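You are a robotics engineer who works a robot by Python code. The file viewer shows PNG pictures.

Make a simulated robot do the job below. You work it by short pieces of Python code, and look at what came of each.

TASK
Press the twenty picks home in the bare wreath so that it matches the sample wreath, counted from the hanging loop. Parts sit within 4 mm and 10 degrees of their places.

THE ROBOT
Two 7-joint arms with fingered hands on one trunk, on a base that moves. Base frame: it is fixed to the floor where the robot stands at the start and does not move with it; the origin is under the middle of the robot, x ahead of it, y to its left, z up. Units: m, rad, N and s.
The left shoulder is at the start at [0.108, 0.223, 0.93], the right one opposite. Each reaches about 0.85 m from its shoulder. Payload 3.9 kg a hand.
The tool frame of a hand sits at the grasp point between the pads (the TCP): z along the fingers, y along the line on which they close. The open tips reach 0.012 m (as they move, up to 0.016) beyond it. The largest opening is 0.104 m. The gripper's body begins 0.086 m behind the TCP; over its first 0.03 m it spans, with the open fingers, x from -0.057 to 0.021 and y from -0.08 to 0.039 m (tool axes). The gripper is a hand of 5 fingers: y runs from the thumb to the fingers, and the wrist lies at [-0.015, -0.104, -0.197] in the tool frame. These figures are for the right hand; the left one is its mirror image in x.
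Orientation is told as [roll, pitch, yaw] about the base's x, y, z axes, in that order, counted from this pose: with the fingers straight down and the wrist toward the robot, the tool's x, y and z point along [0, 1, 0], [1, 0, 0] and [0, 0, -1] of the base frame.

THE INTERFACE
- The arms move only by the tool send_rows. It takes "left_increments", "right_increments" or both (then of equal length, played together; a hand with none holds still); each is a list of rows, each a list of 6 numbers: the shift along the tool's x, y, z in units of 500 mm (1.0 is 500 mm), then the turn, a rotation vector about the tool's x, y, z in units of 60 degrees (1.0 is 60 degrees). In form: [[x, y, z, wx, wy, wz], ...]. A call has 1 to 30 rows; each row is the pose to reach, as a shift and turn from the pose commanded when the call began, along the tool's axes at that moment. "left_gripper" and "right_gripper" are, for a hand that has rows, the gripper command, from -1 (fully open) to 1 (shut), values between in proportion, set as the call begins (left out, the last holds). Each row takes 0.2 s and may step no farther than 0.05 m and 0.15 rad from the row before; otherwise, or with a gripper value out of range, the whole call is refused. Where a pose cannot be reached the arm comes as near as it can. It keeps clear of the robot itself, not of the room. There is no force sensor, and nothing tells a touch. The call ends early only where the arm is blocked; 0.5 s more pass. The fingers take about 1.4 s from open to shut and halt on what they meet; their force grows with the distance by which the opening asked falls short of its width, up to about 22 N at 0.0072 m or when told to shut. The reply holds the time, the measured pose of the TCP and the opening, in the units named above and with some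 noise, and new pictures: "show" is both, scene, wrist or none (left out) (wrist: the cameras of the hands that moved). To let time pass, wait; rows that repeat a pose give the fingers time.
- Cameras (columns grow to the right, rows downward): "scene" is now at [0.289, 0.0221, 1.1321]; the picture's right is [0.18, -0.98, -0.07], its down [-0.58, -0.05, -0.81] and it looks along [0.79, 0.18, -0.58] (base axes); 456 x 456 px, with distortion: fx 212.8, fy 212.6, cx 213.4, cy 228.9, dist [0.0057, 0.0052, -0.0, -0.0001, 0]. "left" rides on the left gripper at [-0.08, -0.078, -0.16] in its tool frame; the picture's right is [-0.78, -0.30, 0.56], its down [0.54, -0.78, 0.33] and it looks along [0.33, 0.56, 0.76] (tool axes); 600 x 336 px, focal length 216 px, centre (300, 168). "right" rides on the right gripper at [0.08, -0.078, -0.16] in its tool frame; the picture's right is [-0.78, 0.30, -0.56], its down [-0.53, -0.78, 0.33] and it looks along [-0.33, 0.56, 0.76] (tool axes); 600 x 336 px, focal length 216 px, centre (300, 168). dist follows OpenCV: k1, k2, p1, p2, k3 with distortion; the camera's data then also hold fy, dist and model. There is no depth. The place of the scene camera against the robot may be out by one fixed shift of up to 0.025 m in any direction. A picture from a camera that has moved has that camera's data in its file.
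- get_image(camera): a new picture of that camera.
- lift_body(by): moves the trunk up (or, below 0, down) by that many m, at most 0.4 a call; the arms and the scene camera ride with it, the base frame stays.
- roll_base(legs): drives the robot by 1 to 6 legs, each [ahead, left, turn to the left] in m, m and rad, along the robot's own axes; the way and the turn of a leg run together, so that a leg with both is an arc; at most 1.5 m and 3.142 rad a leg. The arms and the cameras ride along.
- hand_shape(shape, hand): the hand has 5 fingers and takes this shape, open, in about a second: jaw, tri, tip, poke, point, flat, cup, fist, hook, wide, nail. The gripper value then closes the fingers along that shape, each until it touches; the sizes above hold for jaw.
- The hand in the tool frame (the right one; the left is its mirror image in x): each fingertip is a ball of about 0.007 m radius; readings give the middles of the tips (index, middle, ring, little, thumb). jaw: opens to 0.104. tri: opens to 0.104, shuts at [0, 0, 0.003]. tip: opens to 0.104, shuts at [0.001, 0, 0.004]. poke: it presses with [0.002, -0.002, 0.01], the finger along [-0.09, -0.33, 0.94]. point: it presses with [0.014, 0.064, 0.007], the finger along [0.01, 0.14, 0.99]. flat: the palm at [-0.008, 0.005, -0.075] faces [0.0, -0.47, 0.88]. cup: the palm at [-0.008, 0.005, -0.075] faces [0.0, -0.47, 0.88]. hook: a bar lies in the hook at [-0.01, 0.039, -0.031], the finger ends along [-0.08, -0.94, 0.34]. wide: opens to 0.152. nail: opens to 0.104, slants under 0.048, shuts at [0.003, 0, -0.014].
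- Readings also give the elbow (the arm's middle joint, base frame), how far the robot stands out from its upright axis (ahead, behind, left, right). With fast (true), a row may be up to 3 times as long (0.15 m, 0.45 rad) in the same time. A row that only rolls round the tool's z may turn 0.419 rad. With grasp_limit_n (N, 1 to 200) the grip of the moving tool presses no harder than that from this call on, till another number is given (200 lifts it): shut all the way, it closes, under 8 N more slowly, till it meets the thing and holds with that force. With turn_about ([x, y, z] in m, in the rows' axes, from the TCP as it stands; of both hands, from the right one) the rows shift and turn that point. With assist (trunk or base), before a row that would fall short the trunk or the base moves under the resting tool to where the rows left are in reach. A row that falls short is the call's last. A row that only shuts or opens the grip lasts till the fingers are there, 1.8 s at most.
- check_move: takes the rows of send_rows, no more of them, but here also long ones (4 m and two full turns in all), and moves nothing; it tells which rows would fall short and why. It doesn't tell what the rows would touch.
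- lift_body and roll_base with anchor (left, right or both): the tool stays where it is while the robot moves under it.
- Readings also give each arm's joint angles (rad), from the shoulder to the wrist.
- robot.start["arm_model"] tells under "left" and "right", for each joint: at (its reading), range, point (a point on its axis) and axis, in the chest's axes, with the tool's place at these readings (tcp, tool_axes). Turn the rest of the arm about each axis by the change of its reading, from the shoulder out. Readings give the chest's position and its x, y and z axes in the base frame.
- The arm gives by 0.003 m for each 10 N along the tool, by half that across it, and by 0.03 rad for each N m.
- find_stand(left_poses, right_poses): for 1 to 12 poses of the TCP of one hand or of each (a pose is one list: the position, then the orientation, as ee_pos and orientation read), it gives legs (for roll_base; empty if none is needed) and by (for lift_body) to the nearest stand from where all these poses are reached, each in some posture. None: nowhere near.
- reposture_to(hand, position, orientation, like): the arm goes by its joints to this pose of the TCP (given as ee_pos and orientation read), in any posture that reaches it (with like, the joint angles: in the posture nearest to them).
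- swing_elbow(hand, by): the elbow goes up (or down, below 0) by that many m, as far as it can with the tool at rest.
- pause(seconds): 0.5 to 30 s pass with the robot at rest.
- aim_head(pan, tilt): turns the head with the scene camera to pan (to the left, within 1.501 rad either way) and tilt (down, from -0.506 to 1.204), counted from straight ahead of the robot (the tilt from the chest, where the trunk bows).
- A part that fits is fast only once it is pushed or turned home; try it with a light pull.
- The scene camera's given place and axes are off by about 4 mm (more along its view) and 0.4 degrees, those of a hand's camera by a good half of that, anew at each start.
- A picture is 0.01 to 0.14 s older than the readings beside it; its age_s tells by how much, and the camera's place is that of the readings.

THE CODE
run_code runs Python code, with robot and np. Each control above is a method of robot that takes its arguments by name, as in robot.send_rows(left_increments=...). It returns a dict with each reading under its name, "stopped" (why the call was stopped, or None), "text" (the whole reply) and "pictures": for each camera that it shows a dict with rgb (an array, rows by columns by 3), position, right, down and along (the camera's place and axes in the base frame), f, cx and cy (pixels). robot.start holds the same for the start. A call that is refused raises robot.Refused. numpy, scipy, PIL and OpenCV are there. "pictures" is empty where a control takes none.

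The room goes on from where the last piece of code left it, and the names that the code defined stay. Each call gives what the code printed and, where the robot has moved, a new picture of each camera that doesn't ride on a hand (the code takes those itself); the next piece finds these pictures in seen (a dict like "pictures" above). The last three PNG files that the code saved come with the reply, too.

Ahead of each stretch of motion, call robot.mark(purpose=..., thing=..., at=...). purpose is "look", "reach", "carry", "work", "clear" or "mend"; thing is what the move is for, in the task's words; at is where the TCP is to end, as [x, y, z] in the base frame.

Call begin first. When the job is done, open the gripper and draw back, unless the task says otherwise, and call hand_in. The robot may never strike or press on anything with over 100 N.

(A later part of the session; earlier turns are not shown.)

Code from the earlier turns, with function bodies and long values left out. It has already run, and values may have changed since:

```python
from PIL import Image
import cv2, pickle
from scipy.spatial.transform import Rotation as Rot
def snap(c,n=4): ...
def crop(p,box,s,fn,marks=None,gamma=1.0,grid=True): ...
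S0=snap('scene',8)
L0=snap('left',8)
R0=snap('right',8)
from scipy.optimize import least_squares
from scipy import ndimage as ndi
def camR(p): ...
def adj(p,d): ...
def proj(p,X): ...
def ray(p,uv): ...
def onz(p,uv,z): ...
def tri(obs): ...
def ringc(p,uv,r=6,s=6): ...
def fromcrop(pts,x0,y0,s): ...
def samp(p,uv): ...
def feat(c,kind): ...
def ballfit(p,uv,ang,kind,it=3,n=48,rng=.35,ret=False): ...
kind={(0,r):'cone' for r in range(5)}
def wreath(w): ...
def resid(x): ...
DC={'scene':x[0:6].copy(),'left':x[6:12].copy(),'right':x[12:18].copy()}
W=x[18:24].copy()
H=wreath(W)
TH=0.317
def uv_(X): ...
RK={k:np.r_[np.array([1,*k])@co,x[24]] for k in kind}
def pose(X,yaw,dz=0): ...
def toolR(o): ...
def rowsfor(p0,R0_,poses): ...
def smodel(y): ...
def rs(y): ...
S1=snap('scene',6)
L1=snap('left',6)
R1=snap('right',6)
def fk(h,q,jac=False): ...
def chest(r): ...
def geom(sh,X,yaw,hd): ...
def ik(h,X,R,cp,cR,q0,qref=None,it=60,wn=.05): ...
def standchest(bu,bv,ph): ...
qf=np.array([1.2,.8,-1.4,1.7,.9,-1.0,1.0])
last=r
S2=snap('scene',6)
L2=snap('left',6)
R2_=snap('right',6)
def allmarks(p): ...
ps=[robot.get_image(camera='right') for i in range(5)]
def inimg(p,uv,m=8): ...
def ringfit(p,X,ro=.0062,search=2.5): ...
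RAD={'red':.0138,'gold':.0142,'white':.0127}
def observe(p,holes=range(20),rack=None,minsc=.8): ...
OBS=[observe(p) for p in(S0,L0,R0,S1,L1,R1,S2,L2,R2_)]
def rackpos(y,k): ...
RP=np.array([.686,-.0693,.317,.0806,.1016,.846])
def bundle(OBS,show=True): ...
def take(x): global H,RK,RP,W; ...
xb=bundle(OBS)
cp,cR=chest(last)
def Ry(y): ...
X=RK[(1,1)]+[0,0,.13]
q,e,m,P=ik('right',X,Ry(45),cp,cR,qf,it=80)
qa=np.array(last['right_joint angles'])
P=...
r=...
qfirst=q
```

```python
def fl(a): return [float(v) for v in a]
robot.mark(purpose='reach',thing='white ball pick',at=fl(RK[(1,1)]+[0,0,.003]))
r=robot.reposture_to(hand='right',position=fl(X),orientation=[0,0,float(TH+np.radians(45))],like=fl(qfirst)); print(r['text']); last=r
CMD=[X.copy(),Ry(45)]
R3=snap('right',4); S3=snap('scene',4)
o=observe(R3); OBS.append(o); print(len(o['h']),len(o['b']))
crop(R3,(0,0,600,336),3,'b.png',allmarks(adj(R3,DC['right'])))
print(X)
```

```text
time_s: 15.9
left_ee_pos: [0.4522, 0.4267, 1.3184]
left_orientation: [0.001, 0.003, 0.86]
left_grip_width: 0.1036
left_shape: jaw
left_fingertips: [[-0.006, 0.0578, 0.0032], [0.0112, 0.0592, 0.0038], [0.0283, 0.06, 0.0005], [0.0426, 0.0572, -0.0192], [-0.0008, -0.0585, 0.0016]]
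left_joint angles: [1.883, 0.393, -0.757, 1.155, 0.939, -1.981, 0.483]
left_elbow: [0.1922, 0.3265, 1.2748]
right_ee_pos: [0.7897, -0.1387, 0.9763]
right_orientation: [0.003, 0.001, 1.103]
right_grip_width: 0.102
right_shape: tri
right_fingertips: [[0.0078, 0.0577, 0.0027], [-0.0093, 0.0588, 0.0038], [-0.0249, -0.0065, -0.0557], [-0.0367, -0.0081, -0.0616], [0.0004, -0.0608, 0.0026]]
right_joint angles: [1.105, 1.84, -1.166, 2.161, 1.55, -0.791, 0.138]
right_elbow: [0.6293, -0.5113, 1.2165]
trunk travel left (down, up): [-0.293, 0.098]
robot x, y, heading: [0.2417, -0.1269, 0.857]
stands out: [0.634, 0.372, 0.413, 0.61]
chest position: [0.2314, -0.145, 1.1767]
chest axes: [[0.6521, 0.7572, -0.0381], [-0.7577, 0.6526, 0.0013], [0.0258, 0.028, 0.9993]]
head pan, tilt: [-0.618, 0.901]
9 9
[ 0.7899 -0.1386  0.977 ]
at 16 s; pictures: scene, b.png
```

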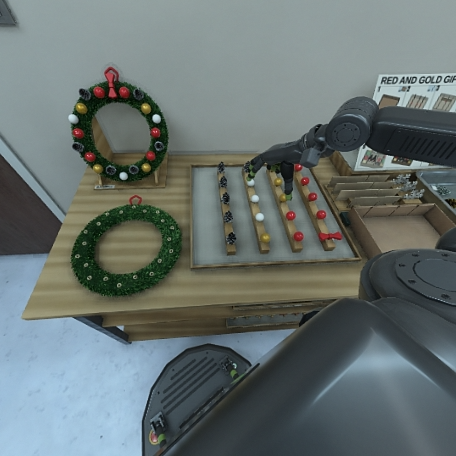

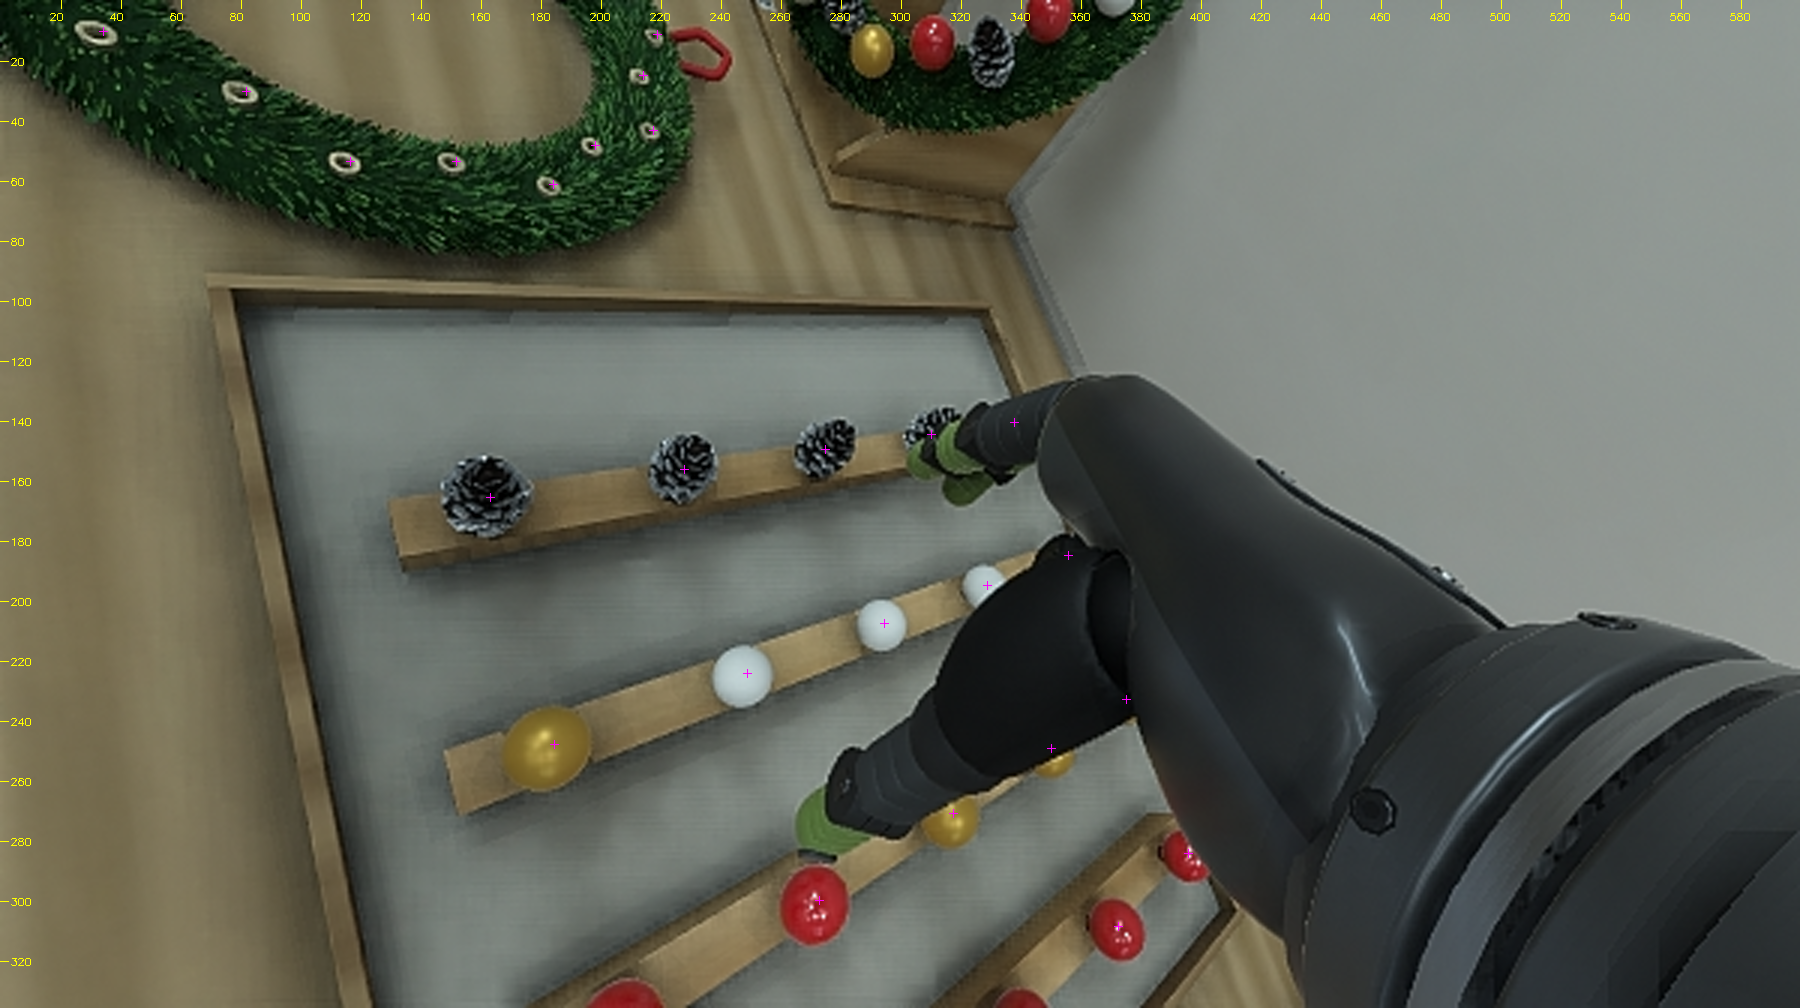

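```python
OBS.append(observe(S3))
xb=bundle(OBS); take(xb)
# camera-in-tool from readings
CT=[]
def addct(p,r,h='right'):
    R=toolR(r[h+'_orientation']); CT.append((R.T@(p['position']-np.array(r[h+'_ee_pos'])),R.T@camR(p)))
addct(R0,robot.start); addct(R3,last)
addct(R2_,{'right_ee_pos':[0.6976, 0.0526, 1.3163],'right_orientation':[0.003, 0.003, 0.858]})
addct(R1,{'right_ee_pos':[0.4353, -0.2292, 1.316],'right_orientation':[0.0, 0.005, 0.0]})
for c in CT: print(c[0],c[1].T.ravel())
o=OBS[-2]; pa=adj(R3,DC['right'])
for k,(u,a) in o['b'].items(): print(k,kind[k],(onz(pa,u,RK[k][2])[0]-RK[k])*1000,np.sin(a)*np.linalg.norm(RK[k]-pa['position']))
for k,u in o['h'].items(): print(k,(onz(pa,u,H[k][2])[0]-H[k])*1000)
```

```text
[[-0.0143 -0.0033 -0.0019 -0.0031  0.0075 -0.0063]
 [ 0.002  -0.0005 -0.0007  0.0002  0.0016 -0.0009]
 [-0.0019  0.0025 -0.0031 -0.0011 -0.0045  0.0041]
 [ 0.6099  0.2255  0.8267  0.3249  0.1353  0.1213]
 [ 0.6818 -0.0701  0.3138  0.0802  0.1006  0.8477]] 
 [[-0.0011  0.0003  0.0005 -0.0008  0.0009 -0.0005]
 [ 0.0005 -0.0002 -0.0001  0.      0.001  -0.0008]
 [-0.0002  0.0003  0.0001 -0.0004 -0.0003 -0.0002]
 [-0.0006 -0.0029  0.0003 -0.0003  0.0003 -0.0007]
 [-0.0003 -0.     -0.0001  0.0004 -0.0001  0.0003]
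 [-0.0002 -0.0007 -0.0001  0.0005  0.0001  0.0006]
 [-0.0006  0.0003 -0.0006 -0.0007  0.0001 -0.0002]
 [-0.      0.0002  0.0002 -0.0004 -0.0005  0.0003]
 [ 0.0001  0.0004 -0.0001 -0.0012 -0.     -0.001 ]
 [ 0.0002 -0.0001  0.0001  0.001   0.0001  0.0006]
 [-0.0006  0.0012 -0.0008  0.0008  0.0003 -0.0002]] 0.588301205036121 
 [[0.0041 0.0043 0.0041 0.0022 0.0026 0.0024]
 [0.0014 0.001  0.0016 0.0017 0.0014 0.0017]
 [0.0014 0.0012 0.0017 0.0014 0.0013 0.0018]
 [0.0007 0.0007 0.0023 0.0021 0.0002 0.0002]
 [0.0009 0.0009 0.0024 0.0002 0.0002 0.0023]]
[ 0.0808 -0.0783 -0.1601] [-0.7772  0.2957 -0.5554 -0.5342 -0.7765  0.3341 -0.3324  0.5564  0.7615]
[ 0.0811 -0.0784 -0.1586] [-0.7754  0.2973 -0.557  -0.5355 -0.7772  0.3305 -0.3346  0.5546  0.7619]
[ 0.082  -0.0779 -0.1584] [-0.7755  0.2959 -0.5577 -0.5359 -0.7756  0.3336 -0.3338  0.5576  0.76  ]
[ 0.0806 -0.0793 -0.158 ] [-0.7774  0.2953 -0.5553 -0.5336 -0.777   0.3339 -0.3329  0.5559  0.7617]
(1, 0) gold [-0.4146 -0.2356  0.    ] 0.014056659862336743
(1, 1) white [-0.3219 -0.5859  0.    ] 0.013175114431175486
(1, 2) white [-0.2045 -0.6296  0.    ] 0.013154292000829558
(1, 3) white [-0.8354 -0.3742  0.    ] 0.012693261094288708
(2, 1) red [-0.1389 -0.3283  0.    ] 0.014284132552283106
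(2, 2) gold [ 0.0096 -0.9477  0.    ] 0.013730813592282478
(2, 3) gold [-0.2991 -0.4642  0.    ] 0.014435121194438356
(3, 3) red [ 0.3269 -0.4967  0.    ] 0.014078652671288864
(3, 4) red [ 0.8132 -0.7047  0.    ] 0.01387819430537001
0 [-0.1566 -1.5161  0.    ]
1 [-0.3869 -1.3031  0.    ]
2 [-0.4112 -1.0666  0.    ]
3 [-0.2767 -0.6245  0.    ]
4 [-0.3195 -0.9205  0.    ]
5 [-0.1933 -1.0212  0.    ]
6 [-0.1166 -0.7711  0.    ]
7 [-0.0327 -0.8839  0.    ]
8 [ 0.0004 -0.7159  0.    ]
at 16 s; pictures: none, as the robot has not moved
```

```python
CAMT=np.mean([c[0] for c in CT],0); CAMR=Rot.from_matrix([c[1] for c in CT]).mean().as_matrix()
def toolpose(p):
    R=camR(p)@CAMR.T; return p['position']-R@CAMT,R
def G(w): return float(np.clip(1-2*w/.102,-1,1))
LOG=[]
def send(poses,grip=None,limit=None,show=False,**kw):
    "poses: list of (pos,R) absolute, one per row"
    global last
    rows=rowsfor(CMD[0],CMD[1],poses); a=dict(right_increments=rows,**kw)
    if grip is not None: a['right_gripper']=grip
    if limit is not None: a['grasp_limit_n']=limit
    r=robot.send_rows(**a); last=r
    CMD[0],CMD[1]=np.array(poses[-1][0],float),poses[-1][1]
    e=np.array(r['right_ee_pos'])-CMD[0]; er=Rot.from_matrix(toolR(r['right_orientation'])@CMD[1].T).as_rotvec()
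    LOG.append((r['time_s'],CMD[0].copy(),r))
    print(f"t={r['time_s']} err mm",(e*1000).round(1),'rot',er.round(3),'w',r['right_grip_width'],'q',np.round(r['right_joint angles'],2),'elb z',r['right_elbow'][2],r['stopped'] or '')
    if show or r['stopped']: print(r['text'])
    if r['stopped']: raise RuntimeError('stopped: '+str(r['stopped']))
    return r
def line(X,n,R=None,ease=True):
    p0,Ra=CMD; Rb=Ra if R is None else R; rv=Rot.from_matrix(Rb@Ra.T).as_rotvec(); out=[]
    for i in range(1,n+1):
        t=i/n; s=(t*t*(3-2*t)*.6+.4*t) if ease else t
        out.append((p0+(np.array(X)-p0)*s,Rot.from_rotvec(rv*s).as_matrix()@Ra))
    return out
B0=onz(pa,o['b'][(1,1)][0],RK[(1,1)][2])[0]
r=send(line(B0+[0,0,.035],4),grip=G(.042))
print(r['right_fingertips'])
R4=snap('right',4); o=observe(R4); OBS.append(o); print(list(o['h']),list(o['b']),toolpose(R4)[0]-CMD[0]); addct(R4,r)
pa=adj(R4,DC['right']); tp,tR=toolpose(R4)
crop(R4,(200,130,400,310),6,'b.png',allmarks(pa)+[(*u,'t') for u in proj(pa,tp+np.array(r['right_fingertips'])@tR.T)])
```

```text
t=17.2 err mm [ 0.8  0.5 -0.3] rot [0.    0.003 0.001] w 0.0455 q [ 0.97  1.76 -1.36  2.11  1.28 -0.52  0.26] elb z 1.2074 
[[0.0086, 0.0286, 0.0044], [-0.0087, 0.0293, 0.0042], [-0.0249, -0.0065, -0.0557], [-0.0367, -0.0081, -0.0616], [0.0004, -0.0326, 0.0037]]
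[4] [(1, 0), (1, 1), (1, 2), (2, 1), (2, 2), (2, 3), (2, 4)] [0.0001 0.0018 0.0012]
at 17 s; pictures: scene, b.png
```

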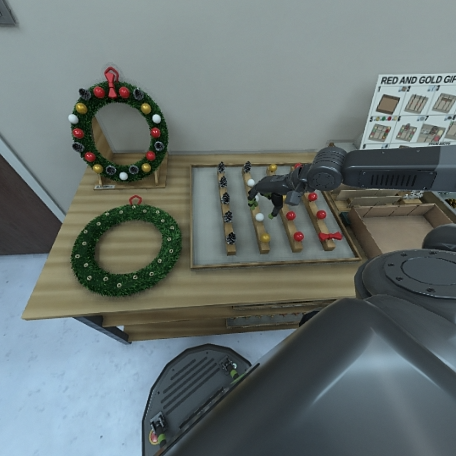

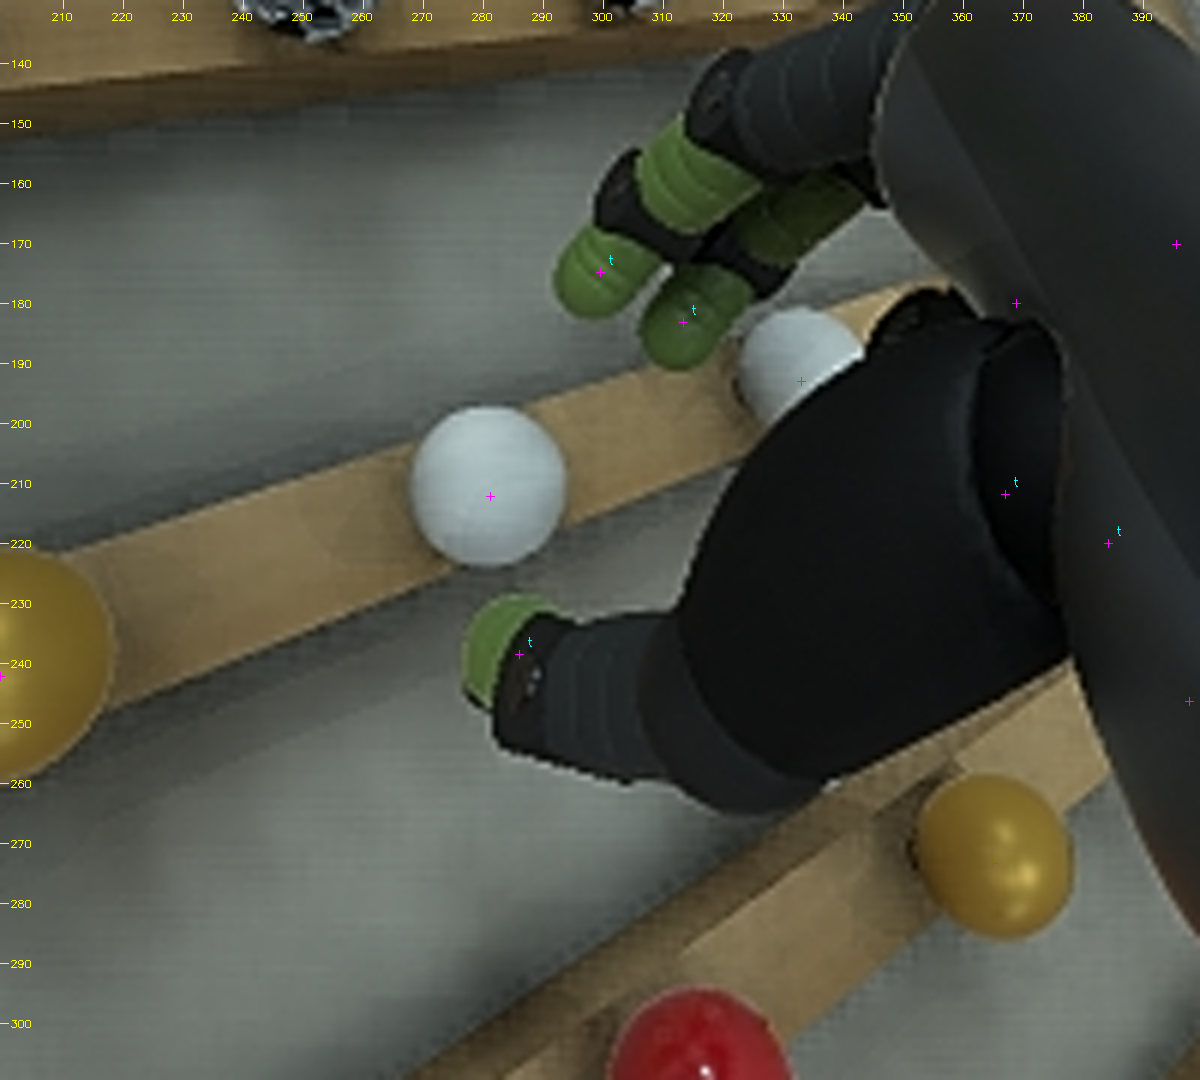

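```python
def camat(p,pos,R):
    "camera with calibrated mount, for a tool at pos,R"
    q=dict(p); q['position']=np.array(pos)+R@CAMT; q['right'],q['down'],q['along']=(R@CAMR).T
    return adj(q,DC['right'])
pc=camat(R4,*CMD); B1=onz(pc,o['b'][(1,1)][0],B0[2])[0]; print((B1-B0)*1000, np.sin(o['b'][(1,1)][1])*np.linalg.norm(B1-pc['position']))
tg=B1+CMD[1]@np.array([0,.0005,-.004])
r=send(line(tg,3))
R5=snap('right',3)
r=send([tuple(CMD)],grip=1,limit=12)
print(r['right_fingertips'])
R6=snap('right',3)
a=crop(R5,(255,160,345,250),8,None,[(*proj(camat(R5,*CMD),B1)[0],'')]);b=crop(R6,(255,160,345,250),8,None,[(*proj(camat(R6,*CMD),B1)[0],'')]);Image.fromarray(np.hstack([a,b])).save('a.png')
```

```text
[-0.5862  0.2459  0.    ] 0.01325818467845067
t=18.2 err mm [0.7 0.1 0.3] rot [0.001 0.004 0.001] w 0.044 q [ 0.93  1.72 -1.41  2.08  1.16 -0.45  0.35] elb z 1.1982 
t=19.8 err mm [0.4 0.6 0.2] rot [0.    0.003 0.001] w 0.0221 q [ 0.93  1.72 -1.41  2.08  1.15 -0.45  0.35] elb z 1.1982 
[[0.0094, 0.0165, 0.0035], [-0.0091, 0.017, 0.0041], [-0.0244, -0.0069, -0.057], [-0.0368, -0.0081, -0.0642], [0.0006, -0.0181, 0.0031]]
at 20 s; pictures: scene, a.png
```

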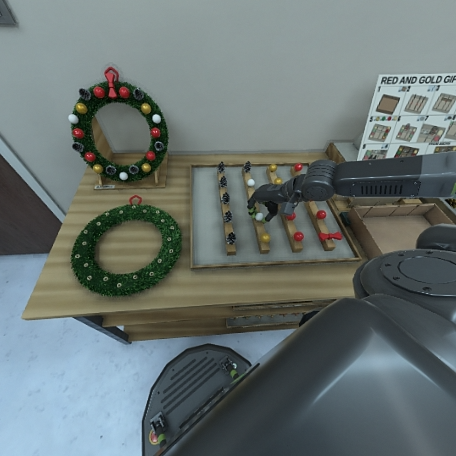

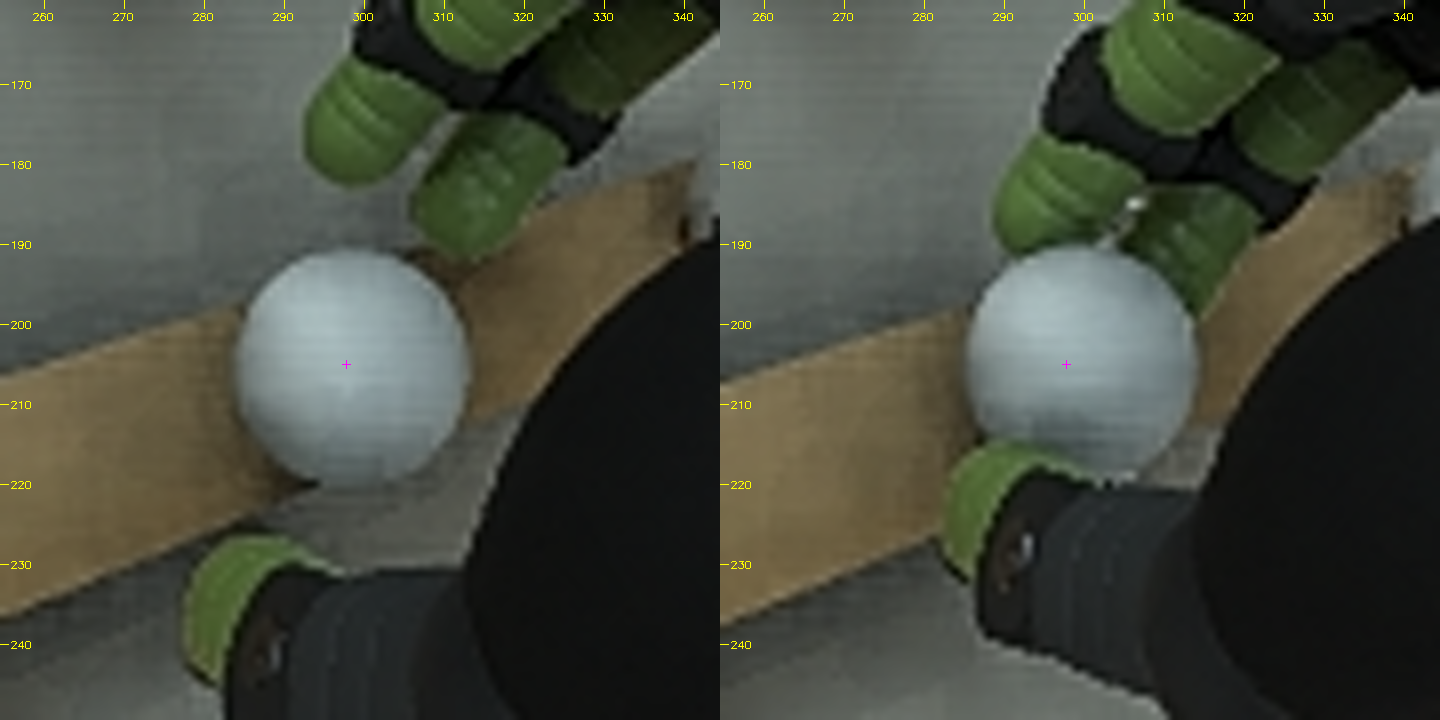

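```python
robot.mark(purpose='carry',thing='white ball pick',at=fl(H[4]+[0,0,.025]))
p0=CMD[0].copy()
r=send(line(p0+[0,0,.055],4))
R7=snap('right',4); S7=snap('scene',4)
a=crop(R7,(250,165,340,255),10,'a.png',gamma=.7)
u=proj(adj(S7,DC['scene']),CMD[0])[0].astype(int); crop(S7,(u[0]-30,u[1]-30,u[0]+30,u[1]+30),12,'b.png',gamma=.7)
```

```text
t=21.1 err mm [-1.2 -1.4 -1.3] rot [0.    0.003 0.001] w 0.0196 q [ 0.97  1.8  -1.29  2.14  1.35 -0.56  0.22] elb z 1.2141
at 21 s; pictures: scene, a.png, b.png
```

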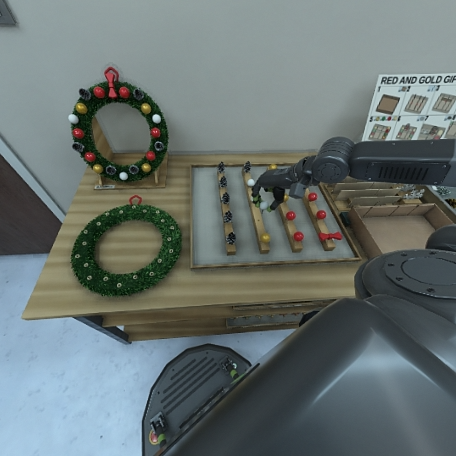

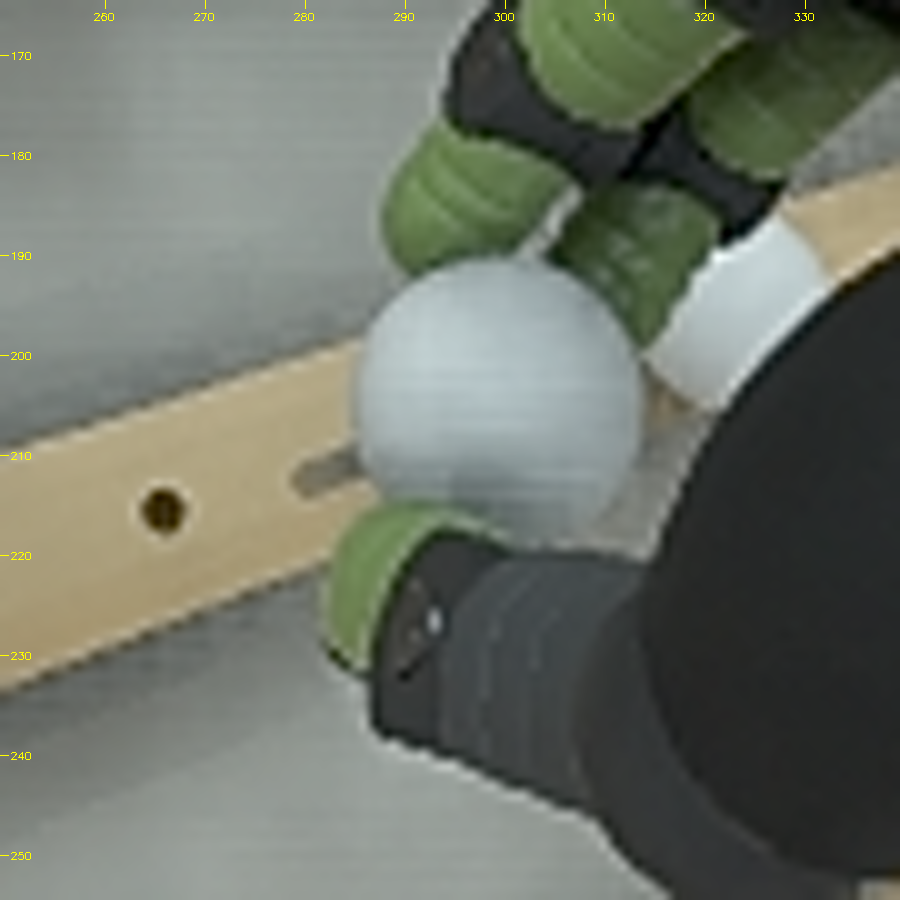

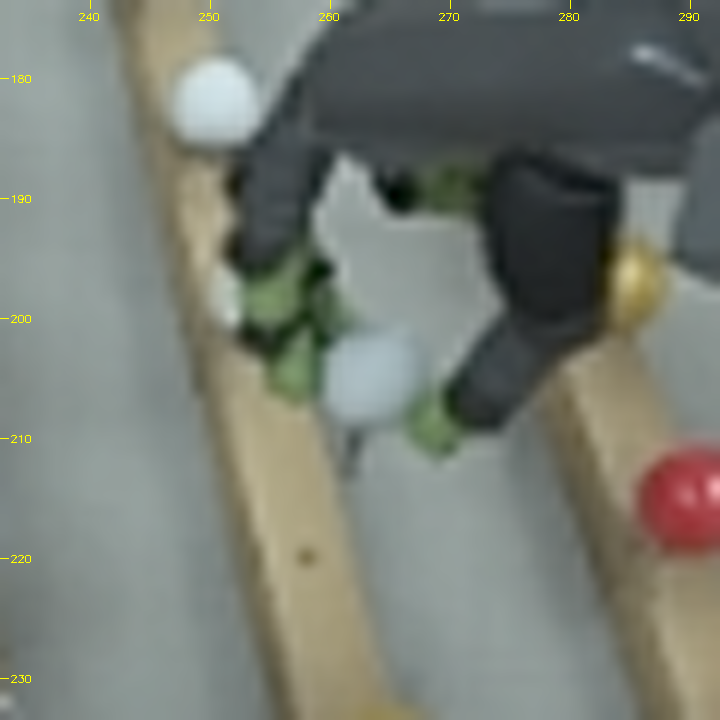

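```python
I3=np.eye(3)
def camtool(p): return camat(p,np.zeros(3),I3)
ct=camtool(R7)
u,a=ballfit(ct,(299.5,204.5),.013/.196,'white',rng=.15); print(u,a,.013/np.sin(a))
d=ray(ct,u)[0]
for z in(0,.002,.004): print('ball',onz(ct,u,z))
for z in(.03,.034,.038,.042): print('tip',onz(ct,(280.4,212.3),z))
for nm,P in(('R5',R5),('R6',R6)):
    u2,a2=ballfit(ct|{'rgb':P['rgb']},(299,205),.013/.196,'white',rng=.15); print(nm,u2,.013/np.sin(a2))
# rack hole
pc=camat(R7,*CMD); print('rack hole',onz(pc,(265.8,215.5),.829),onz(pc,(265.8,215.5),.826),B1)
sa=adj(S7,DC['scene']+xb[-6:])
print('ball tri',CMD[1].T@(tri([(pc,u),(sa,(263.6,205))])-CMD[0]),'tip',CMD[1].T@(tri([(pc,(280.4,212.3)),(sa,(261.5,213))])-CMD[0]),'hole',tri([(pc,(265.8,215.5)),(sa,(258,219.9))]))
print(last['right_fingertips'])
```

```text
[299.3469 204.7182] 0.06607950541042568 0.19687595258476895
ball [[ 0.0006 -0.0014  0.    ]]
ball [[-0.0004 -0.0004  0.002 ]]
ball [[-0.0014  0.0006  0.004 ]]
tip [[ 0.0025 -0.0042  0.03  ]]
tip [[ 0.0008 -0.0025  0.034 ]]
tip [[-0.0008 -0.0008  0.038 ]]
tip [[-0.0025  0.0008  0.042 ]]
R5 [298.5285 205.4151] 0.19548430103853262
R6 [299.729  204.7062] 0.19622344119334287
rack hole [[ 0.7906 -0.139   0.829 ]] [[ 0.7921 -0.1385  0.826 ]] [ 0.7882 -0.1413  0.8466]
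ball tri [-0.0001 -0.0012  0.0026] tip [-0.0001 -0.0024  0.0375] hole [ 0.7895 -0.1399  0.83  ]
[[0.0086, 0.0159, 0.0042], [-0.0091, 0.017, 0.0041], [-0.0248, -0.0055, -0.0654], [-0.0369, -0.0059, -0.07], [0.0013, -0.0186, 0.0023]]
at 21 s; pictures: none, as the robot has not moved
```

```python
def arc(X,R,zc,up=0.,down=.02,vmax=.046,wmax=.14):
    "straight up by `up`, rounded over height zc, straight down the last `down`"
    p0,Ra=CMD; X=np.array(X,float); rv=Rot.from_matrix(R@Ra.T).as_rotvec(); ang=np.linalg.norm(rv)
    a=p0+[0,0,up]; b=X+[0,0,down]; zc=max(zc,a[2],b[2]); A=np.r_[a[:2],zc]; B=np.r_[b[:2],zc]
    L=np.linalg.norm(B-A); e=(B-A)/max(L,1e-9); c=min(.06,L/2)
    t=np.linspace(0,1,60)[:,None]
    bez=lambda p,q,r:(1-t)**2*p+2*t*(1-t)*q+t*t*r
    pts=np.vstack([p0+(a-p0)*t,bez(a,A,A+c*e),A+c*e+(B-A-2*c*e)*t,bez(B-c*e,B,b),b+(X-b)*t])
    ds=np.linalg.norm(np.diff(pts,axis=0),axis=1); s=np.r_[0,np.cumsum(ds)]
    s0,s1=s[59],s[-60]; f=np.clip((s-s0)/max(s1-s0,1e-9),0,1)
    v=np.minimum(vmax,np.minimum(.012+.75*s,.008+.6*(s[-1]-s)))
    dt=np.maximum(ds/((v[1:]+v[:-1])/2),np.diff(f)*ang/wmax); T=np.r_[0,np.cumsum(dt)]; n=int(np.ceil(T[-1]))
    out=[]
    for i in range(1,n+1):
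        tt=T[-1]*i/n; out.append((np.array([np.interp(tt,T,pts[:,j]) for j in range(3)]),Rot.from_rotvec(rv*np.interp(tt,T,f)).as_matrix()@Ra))
    return out
TIP=np.array([-.0004,-.0015,.0375])
Rg=Ry(55); Xg=H[4]+[0,0,.007]-Rg@TIP
path=arc(Xg,Rg,.935); print(len(path),np.array([p for p,R in path]))
print(robot.check_move(right_increments=rowsfor(*CMD,path))['text'][:200])
r=send(path)
R8=snap('right',4); L8=snap('left',3)
pc=camat(R8,*CMD)
crop(R8,(250,165,340,255),10,'a.png',[(*proj(pc,H[4])[0],'h'),(*proj(camtool(R8),TIP)[0],'t')],gamma=.7)
crop(R8,(0,0,600,336),3,'b.png',allmarks(pc))
o=observe(R8); OBS.append(o); print(list(o['h']),list(o['b'])); addct(R8,r)
for k,u in o['h'].items(): print(k,(onz(pc,u,H[k][2])[0]-H[k])*1000)
```

```text
10 [[ 0.7864 -0.1354  0.9211]
 [ 0.7752 -0.1058  0.9337]
 [ 0.7596 -0.0643  0.935 ]
 [ 0.7439 -0.0228  0.935 ]
 [ 0.7282  0.0187  0.935 ]
 [ 0.7126  0.0603  0.935 ]
 [ 0.6974  0.1006  0.9267]
 [ 0.6909  0.1178  0.9003]
 [ 0.6906  0.1184  0.8817]
 [ 0.6906  0.1184  0.8712]]
every row is in reach
right fingertips at the last pose, as now bent (base frame): [[0.687, 0.136, 0.867], [0.704, 0.132, 0.867], [0.713, 0.105, 0.936], [0.724, 0.102, 0.942], [0.684, 0.101, 0.868]]
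t=24.3 err mm [2.  0.2 0.2] rot [-0.002 -0.001  0.001] w 0.0196 q [ 1.09  0.94 -1.26  1.96  0.86 -1.03  0.66] elb z 1.0738 
[0, 1, 4, 5, 6, 7, 8, 9, 10, 11, 15, 16, 17, 18, 19] []
0 [-0.1016  1.0747  0.    ]
1 [-0.134   0.4558  0.    ]
4 [-1.0355 -1.0607  0.    ]
5 [-1.1225 -0.9448  0.    ]
6 [-1.4463 -1.1211  0.    ]
7 [-1.958 -0.975  0.   ]
8 [-2.3483 -0.8081  0.    ]
9 [-2.6397 -0.4456  0.    ]
10 [-2.9578 -0.0286  0.    ]
11 [-2.9711  0.5755  0.    ]
15 [-2.1627  2.2481  0.    ]
16 [-1.6824  2.639   0.    ]
17 [-1.0671  2.2285  0.    ]
18 [-0.7734  2.1318  0.    ]
19 [-0.4643  1.6953  0.    ]
at 24 s; pictures: scene, a.png, b.png
```

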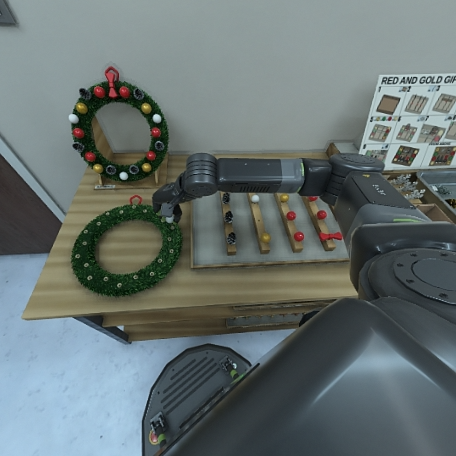

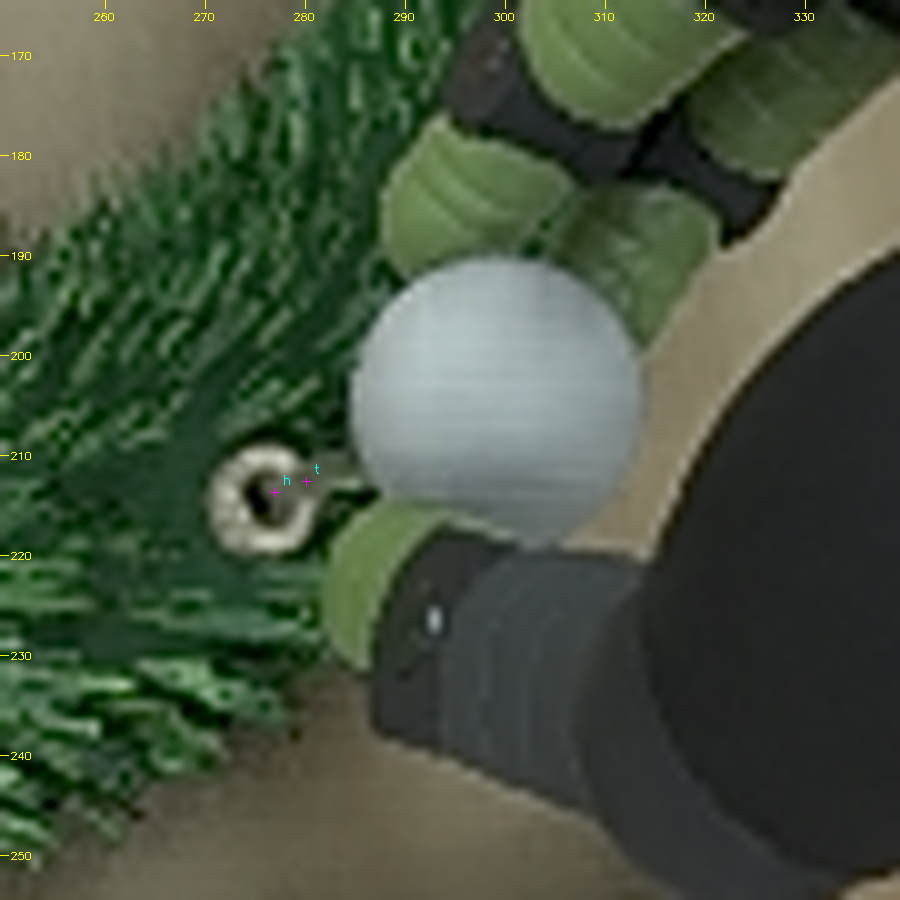

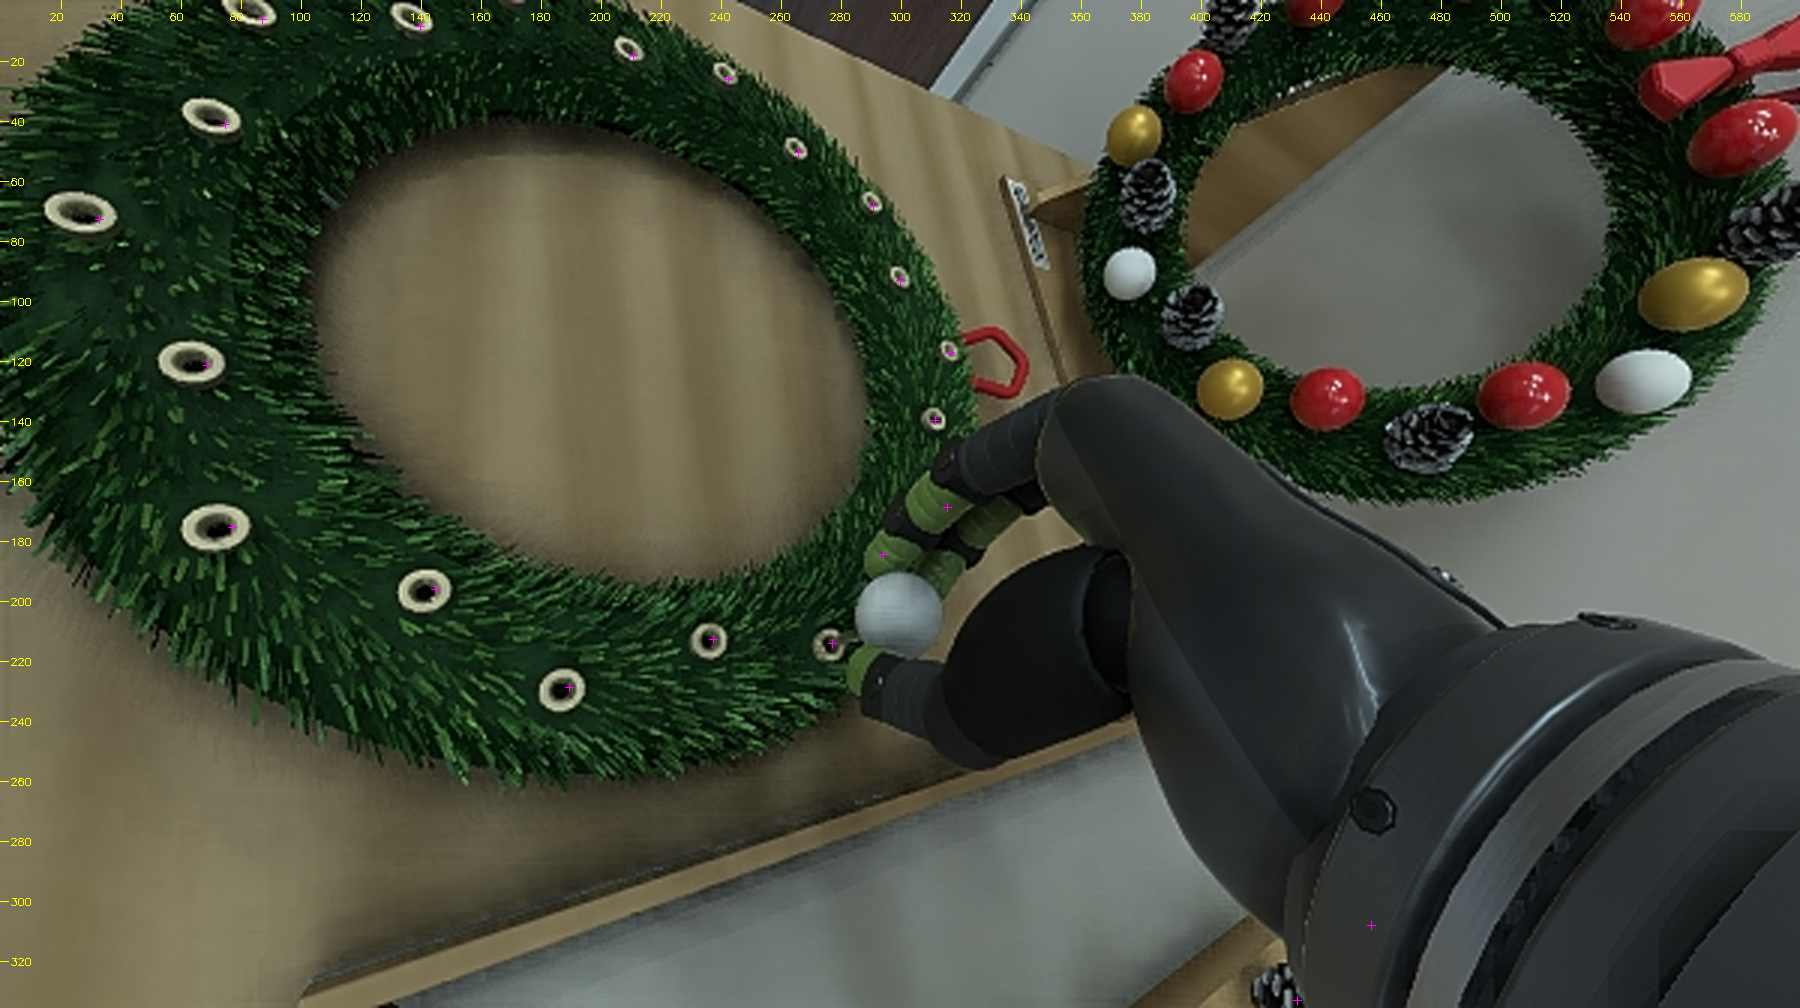

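```python
def rectify(p,X,half=.012,st=.0002):
    n=int(half/st); g=np.arange(-n,n+1)*st; GX,GY=np.meshgrid(g,g)
    uv=proj(p,np.stack([X[0]+GX.ravel(),X[1]+GY.ravel(),np.full(GX.size,X[2])],1)).astype(np.float32)
    return cv2.remap(p['rgb'].astype(np.float32),uv[:,0].reshape(GX.shape),uv[:,1].reshape(GX.shape),cv2.INTER_CUBIC,borderMode=cv2.BORDER_REPLICATE)
ims=[rectify(pc,onz(pc,u,H[k][2])[0]) for k,u in o['h'].items()]
for im in ims: cv2.circle(im,(60,60),31,(255,0,255),1)
ims+=[ims[0]*0]*(16-len(ims))
Image.fromarray(np.clip(np.vstack([np.hstack(ims[i:i+8]) for i in(0,8)]),0,255).astype(np.uint8)).resize((1936,484)).save('a.png')
OBS.append(observe(L8))
xb=bundle(OBS); take(xb)
```

```text
[[-0.0146 -0.0037 -0.0015 -0.003   0.0072 -0.006 ]
 [ 0.0027 -0.0003 -0.001  -0.0001  0.0009 -0.0003]
 [-0.0024  0.0015 -0.003  -0.0018 -0.0053  0.004 ]
 [ 0.6089  0.2251  0.8292  0.3248  0.1347  0.1207]
 [ 0.6807 -0.0692  0.3132  0.0798  0.1001  0.8498]] 
 [[-0.001  -0.0003 -0.     -0.0008  0.001  -0.0005]
 [ 0.0001 -0.0003 -0.0004  0.0002  0.0006 -0.001 ]
 [-0.0001  0.0002 -0.0004  0.     -0.0003 -0.0001]
 [-0.0002 -0.0026  0.0012 -0.0004  0.0004 -0.0006]
 [-0.0002 -0.0001  0.0001  0.0005 -0.0002  0.0002]
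 [-0.0002 -0.0008  0.      0.0006  0.0002  0.0005]
 [-0.0009  0.0004 -0.0007 -0.0006  0.0001 -0.0002]
 [ 0.0001  0.0002  0.0001 -0.0004 -0.0001  0.0002]
 [ 0.0001  0.0007 -0.0001 -0.0013 -0.     -0.0011]
 [ 0.0003 -0.0005 -0.0007  0.0026  0.0001  0.0012]
 [-0.0009  0.0013 -0.0009  0.0009  0.0002 -0.0002]
 [ 0.0002  0.001   0.0004 -0.0005  0.0002 -0.0001]
 [-0.0003 -0.0002  0.0007 -0.0003 -0.0003 -0.0002]
 [ 0.      0.0002  0.0001 -0.0003 -0.0001  0.0002]] 0.7693620597630977 
 [[0.004  0.0043 0.0041 0.0022 0.0025 0.0023]
 [0.0014 0.0011 0.0017 0.0015 0.0013 0.0015]
 [0.0014 0.0011 0.0018 0.0012 0.001  0.0016]
 [0.0007 0.0007 0.0023 0.0019 0.0002 0.0002]
 [0.0008 0.0009 0.0021 0.0002 0.0002 0.0023]]
at 24 s; pictures: a.png
```

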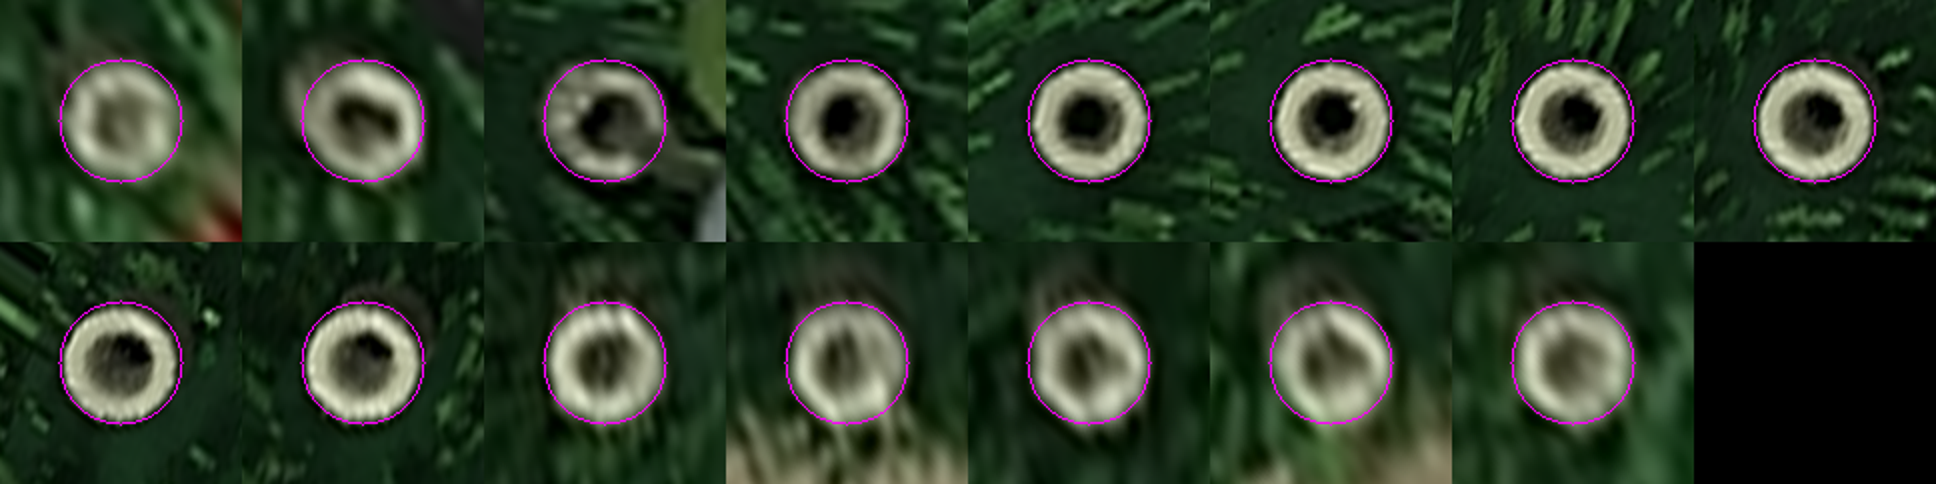

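```python
def ringfit(p,X,ro=.0059,ri=.0032,half=.014):
    st=.00025; n=int(half/st); g=np.arange(-n,n+1)*st
    GX,GY=np.meshgrid(g,g); Pp=np.stack([X[0]+GX.ravel(),X[1]+GY.ravel(),np.full(GX.size,X[2])],1)
    uv=proj(p,Pp).astype(np.float32); F=((p['rgb'][...,0]+p['rgb'][...,2])/2).astype(np.float32)
    I=cv2.remap(F,uv[:,0].reshape(GX.shape),uv[:,1].reshape(GX.shape),cv2.INTER_CUBIC,borderMode=cv2.BORDER_REPLICATE)
    m=int(.008/st); rr=np.hypot(GX,GY)[n-m:n+m+1,n-m:n+m+1]
    px=np.linalg.norm(X-p['position'])/p['f']
    T=ndi.gaussian_filter(((rr<ro)*1.-(rr<ri)*.8).astype(np.float32),.55*px/st)
    C=cv2.matchTemplate(I,T,cv2.TM_CCOEFF_NORMED); j,i=np.unravel_index(C.argmax(),C.shape)
    if min(i,j)<1 or max(i,j)>C.shape[0]-2: return None,0,I
    di=.5*(C[j,i-1]-C[j,i+1])/(C[j,i-1]-2*C[j,i]+C[j,i+1]); dj=.5*(C[j-1,i]-C[j+1,i])/(C[j-1,i]-2*C[j,i]+C[j+1,i])
    return proj(p,X+np.array([(i+di-(n-m))*st,(j+dj-(n-m))*st,0]))[0],C[j,i],I
DONE={}
def locate(p,skip=(),verbose=True):
    "offset e (3) and turn (3) of the real tool from CMD, against the wreath model"
    pc=camat(p,*CMD); ob={}
    for k in range(20):
        if k in DONE or k in skip or (H[k]-pc['position'])@pc['along']<.05: continue
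        if inimg(p,proj(pc,H[k])[0],10):
            u,sc,_=ringfit(pc,H[k])
            if sc>.8: ob[k]=u
    ks=list(ob); Uv=np.array([ob[k] for k in ks]).reshape(-1,2)
    def res(e):
        c=camat(p,CMD[0]+e[:3],Rot.from_rotvec(e[3:]).as_matrix()@CMD[1])
        return np.r_[((proj(c,H[ks])-Uv)/.2).ravel() if ks else [],e[:2]/.004,e[2]/.001,e[3:5]/.003,e[5]/.015]
    s=least_squares(res,np.zeros(6),loss='soft_l1',x_scale=.001); e=s.x
    pos,R=CMD[0]+e[:3],Rot.from_rotvec(e[3:]).as_matrix()@CMD[1]
    if verbose: print('rings',ks,'e mm',(e[:3]*1000).round(2),'rot',e[3:].round(4),'rms px',(.2*np.sqrt(np.mean(s.fun[:-6]**2))).round(2) if ks else None)
    return pos,R,ob
pos,R,ob=locate(R8); c=camat(R8,pos,R); print(proj(c,H[4]),ob.get(4))
ct=camtool(R8); TIP=onz(ct,(280.4,212.3),.0365)[0]; print(TIP)
dl=H[4]-(pos+R@TIP); print(dl*1000)
robot.mark(purpose='work',thing='white ball pick into socket 4',at=fl(CMD[0]+dl-[0,0,.02]))
p0=CMD[0].copy()
r=send([(p0+[dl[0],dl[1],-.001],CMD[1]),(p0+dl+[0,0,.001],CMD[1]),(p0+dl-[0,0,.003],CMD[1]),(p0+dl-[0,0,.006],CMD[1])])
R9=snap('right',4); pos,R,ob=locate(R9); c=camat(R9,pos,R)
print('tip-hole',(pos+R@TIP-H[4])*1000, ballfit(camtool(R9),(299.5,204.5),.013/.196,'white',rng=.15))
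crop(R9,(260,180,330,240),14,'a.png',[(*proj(c,H[4])[0],'h'),(*proj(camtool(R9),TIP)[0],'t')],gamma=.7)
```

```text
rings [0, 1, 4, 5, 6, 7, 8, 9, 10, 11, 15, 16, 17, 18, 19] e mm [ 1.56  0.92 -0.42] rot [-0.0013 -0.0014 -0.0003] rms px 0.07
[[276.2248 214.3483]] [276.0354 214.5052]
[ 0.0008 -0.0011  0.0365]
[-1.954  -1.6171 -5.1035]
t=25.3 err mm [2.7 1.3 2.7] rot [-0.001 -0.002  0.001] w 0.0196 q [ 1.06  0.94 -1.27  1.96  0.84 -1.02  0.67] elb z 1.0715 
rings [0, 1, 5, 6, 7, 8, 9, 10, 11, 16, 17, 18, 19] e mm [0.86 0.51 1.86] rot [ 0.0005 -0.0013 -0.    ] rms px 0.05
tip-hole [-0.7057 -0.3504 -3.7229] (array([299.3818, 204.7708]), np.float64(0.06685684914666576))
at 25 s; pictures: scene, a.png
```

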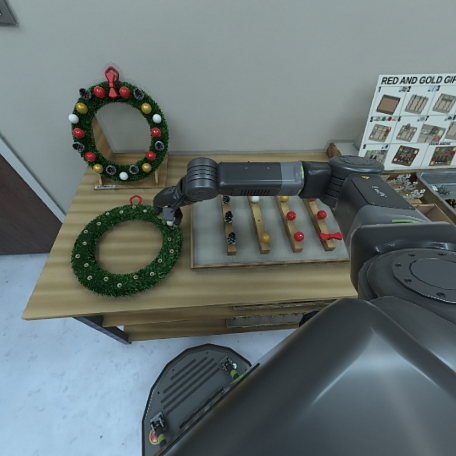

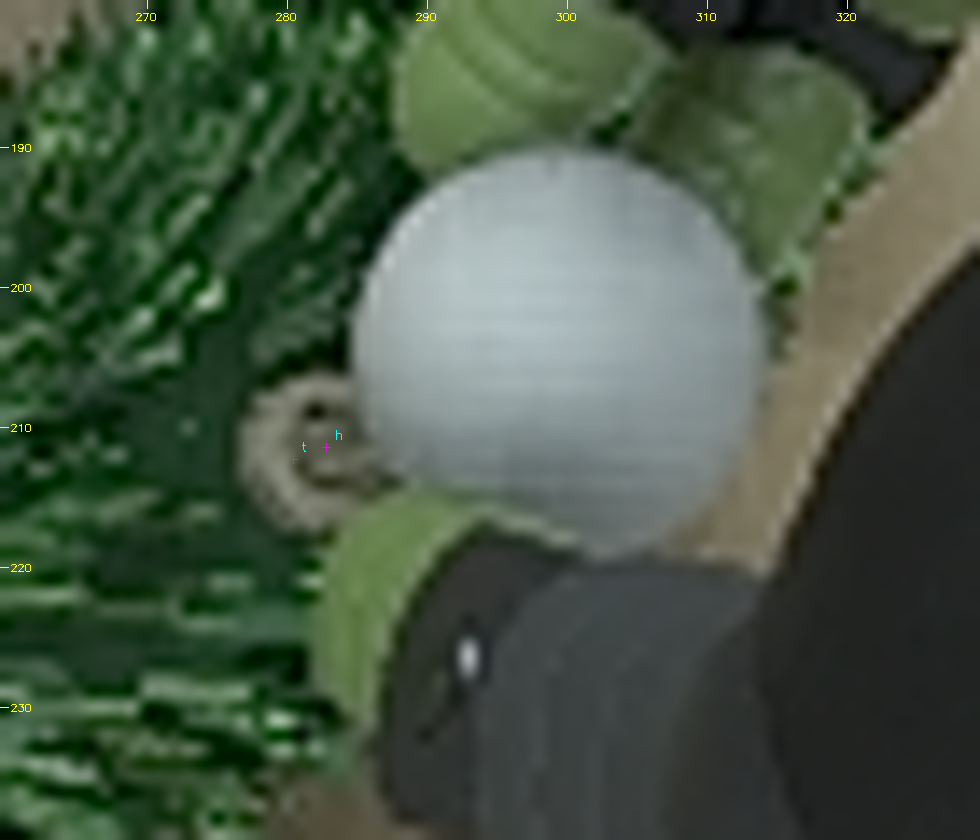

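```python
def status(k,kindk,uv=(299.5,204.5),R_=.013,fn='a.png'):
    P=snap('right',3); pos,R,ob=locate(P,skip=[k]); c=camat(P,pos,R)
    u,a=ballfit(camtool(P),uv,R_/.196,kindk,rng=.2)
    b=onz(camtool(P),u,.002)[0]
    print('TCP-hole mm',((pos-H[k])*1000).round(1),'ball px',u.round(2),'D',round(R_/np.sin(a),4))
    if fn: crop(P,(260,170,340,250),10,fn,[(*proj(c,H[k])[0],'h')],gamma=.7)
    return P,pos,R
p0=CMD[0].copy()
r=send(line(p0+[.0004,.0002,-.008],3,ease=False))
P,pos,R=status(4,'white')
```

```text
t=26.2 err mm [ 0.3 -0.8  1.9] rot [-0.001 -0.002  0.001] w 0.0202 q [ 1.05  0.93 -1.27  1.95  0.82 -1.01  0.68] elb z 1.0708 
rings [0, 1, 5, 6, 7, 8, 9, 10, 11, 16, 17, 18, 19] e mm [0.15 0.05 3.05] rot [ 0.0007 -0.0025  0.0004] rms px 0.05
TCP-hole mm [ 0.   0.2 26. ] ball px [299.33 204.59] D 0.1944
at 26 s; pictures: scene, a.png
```

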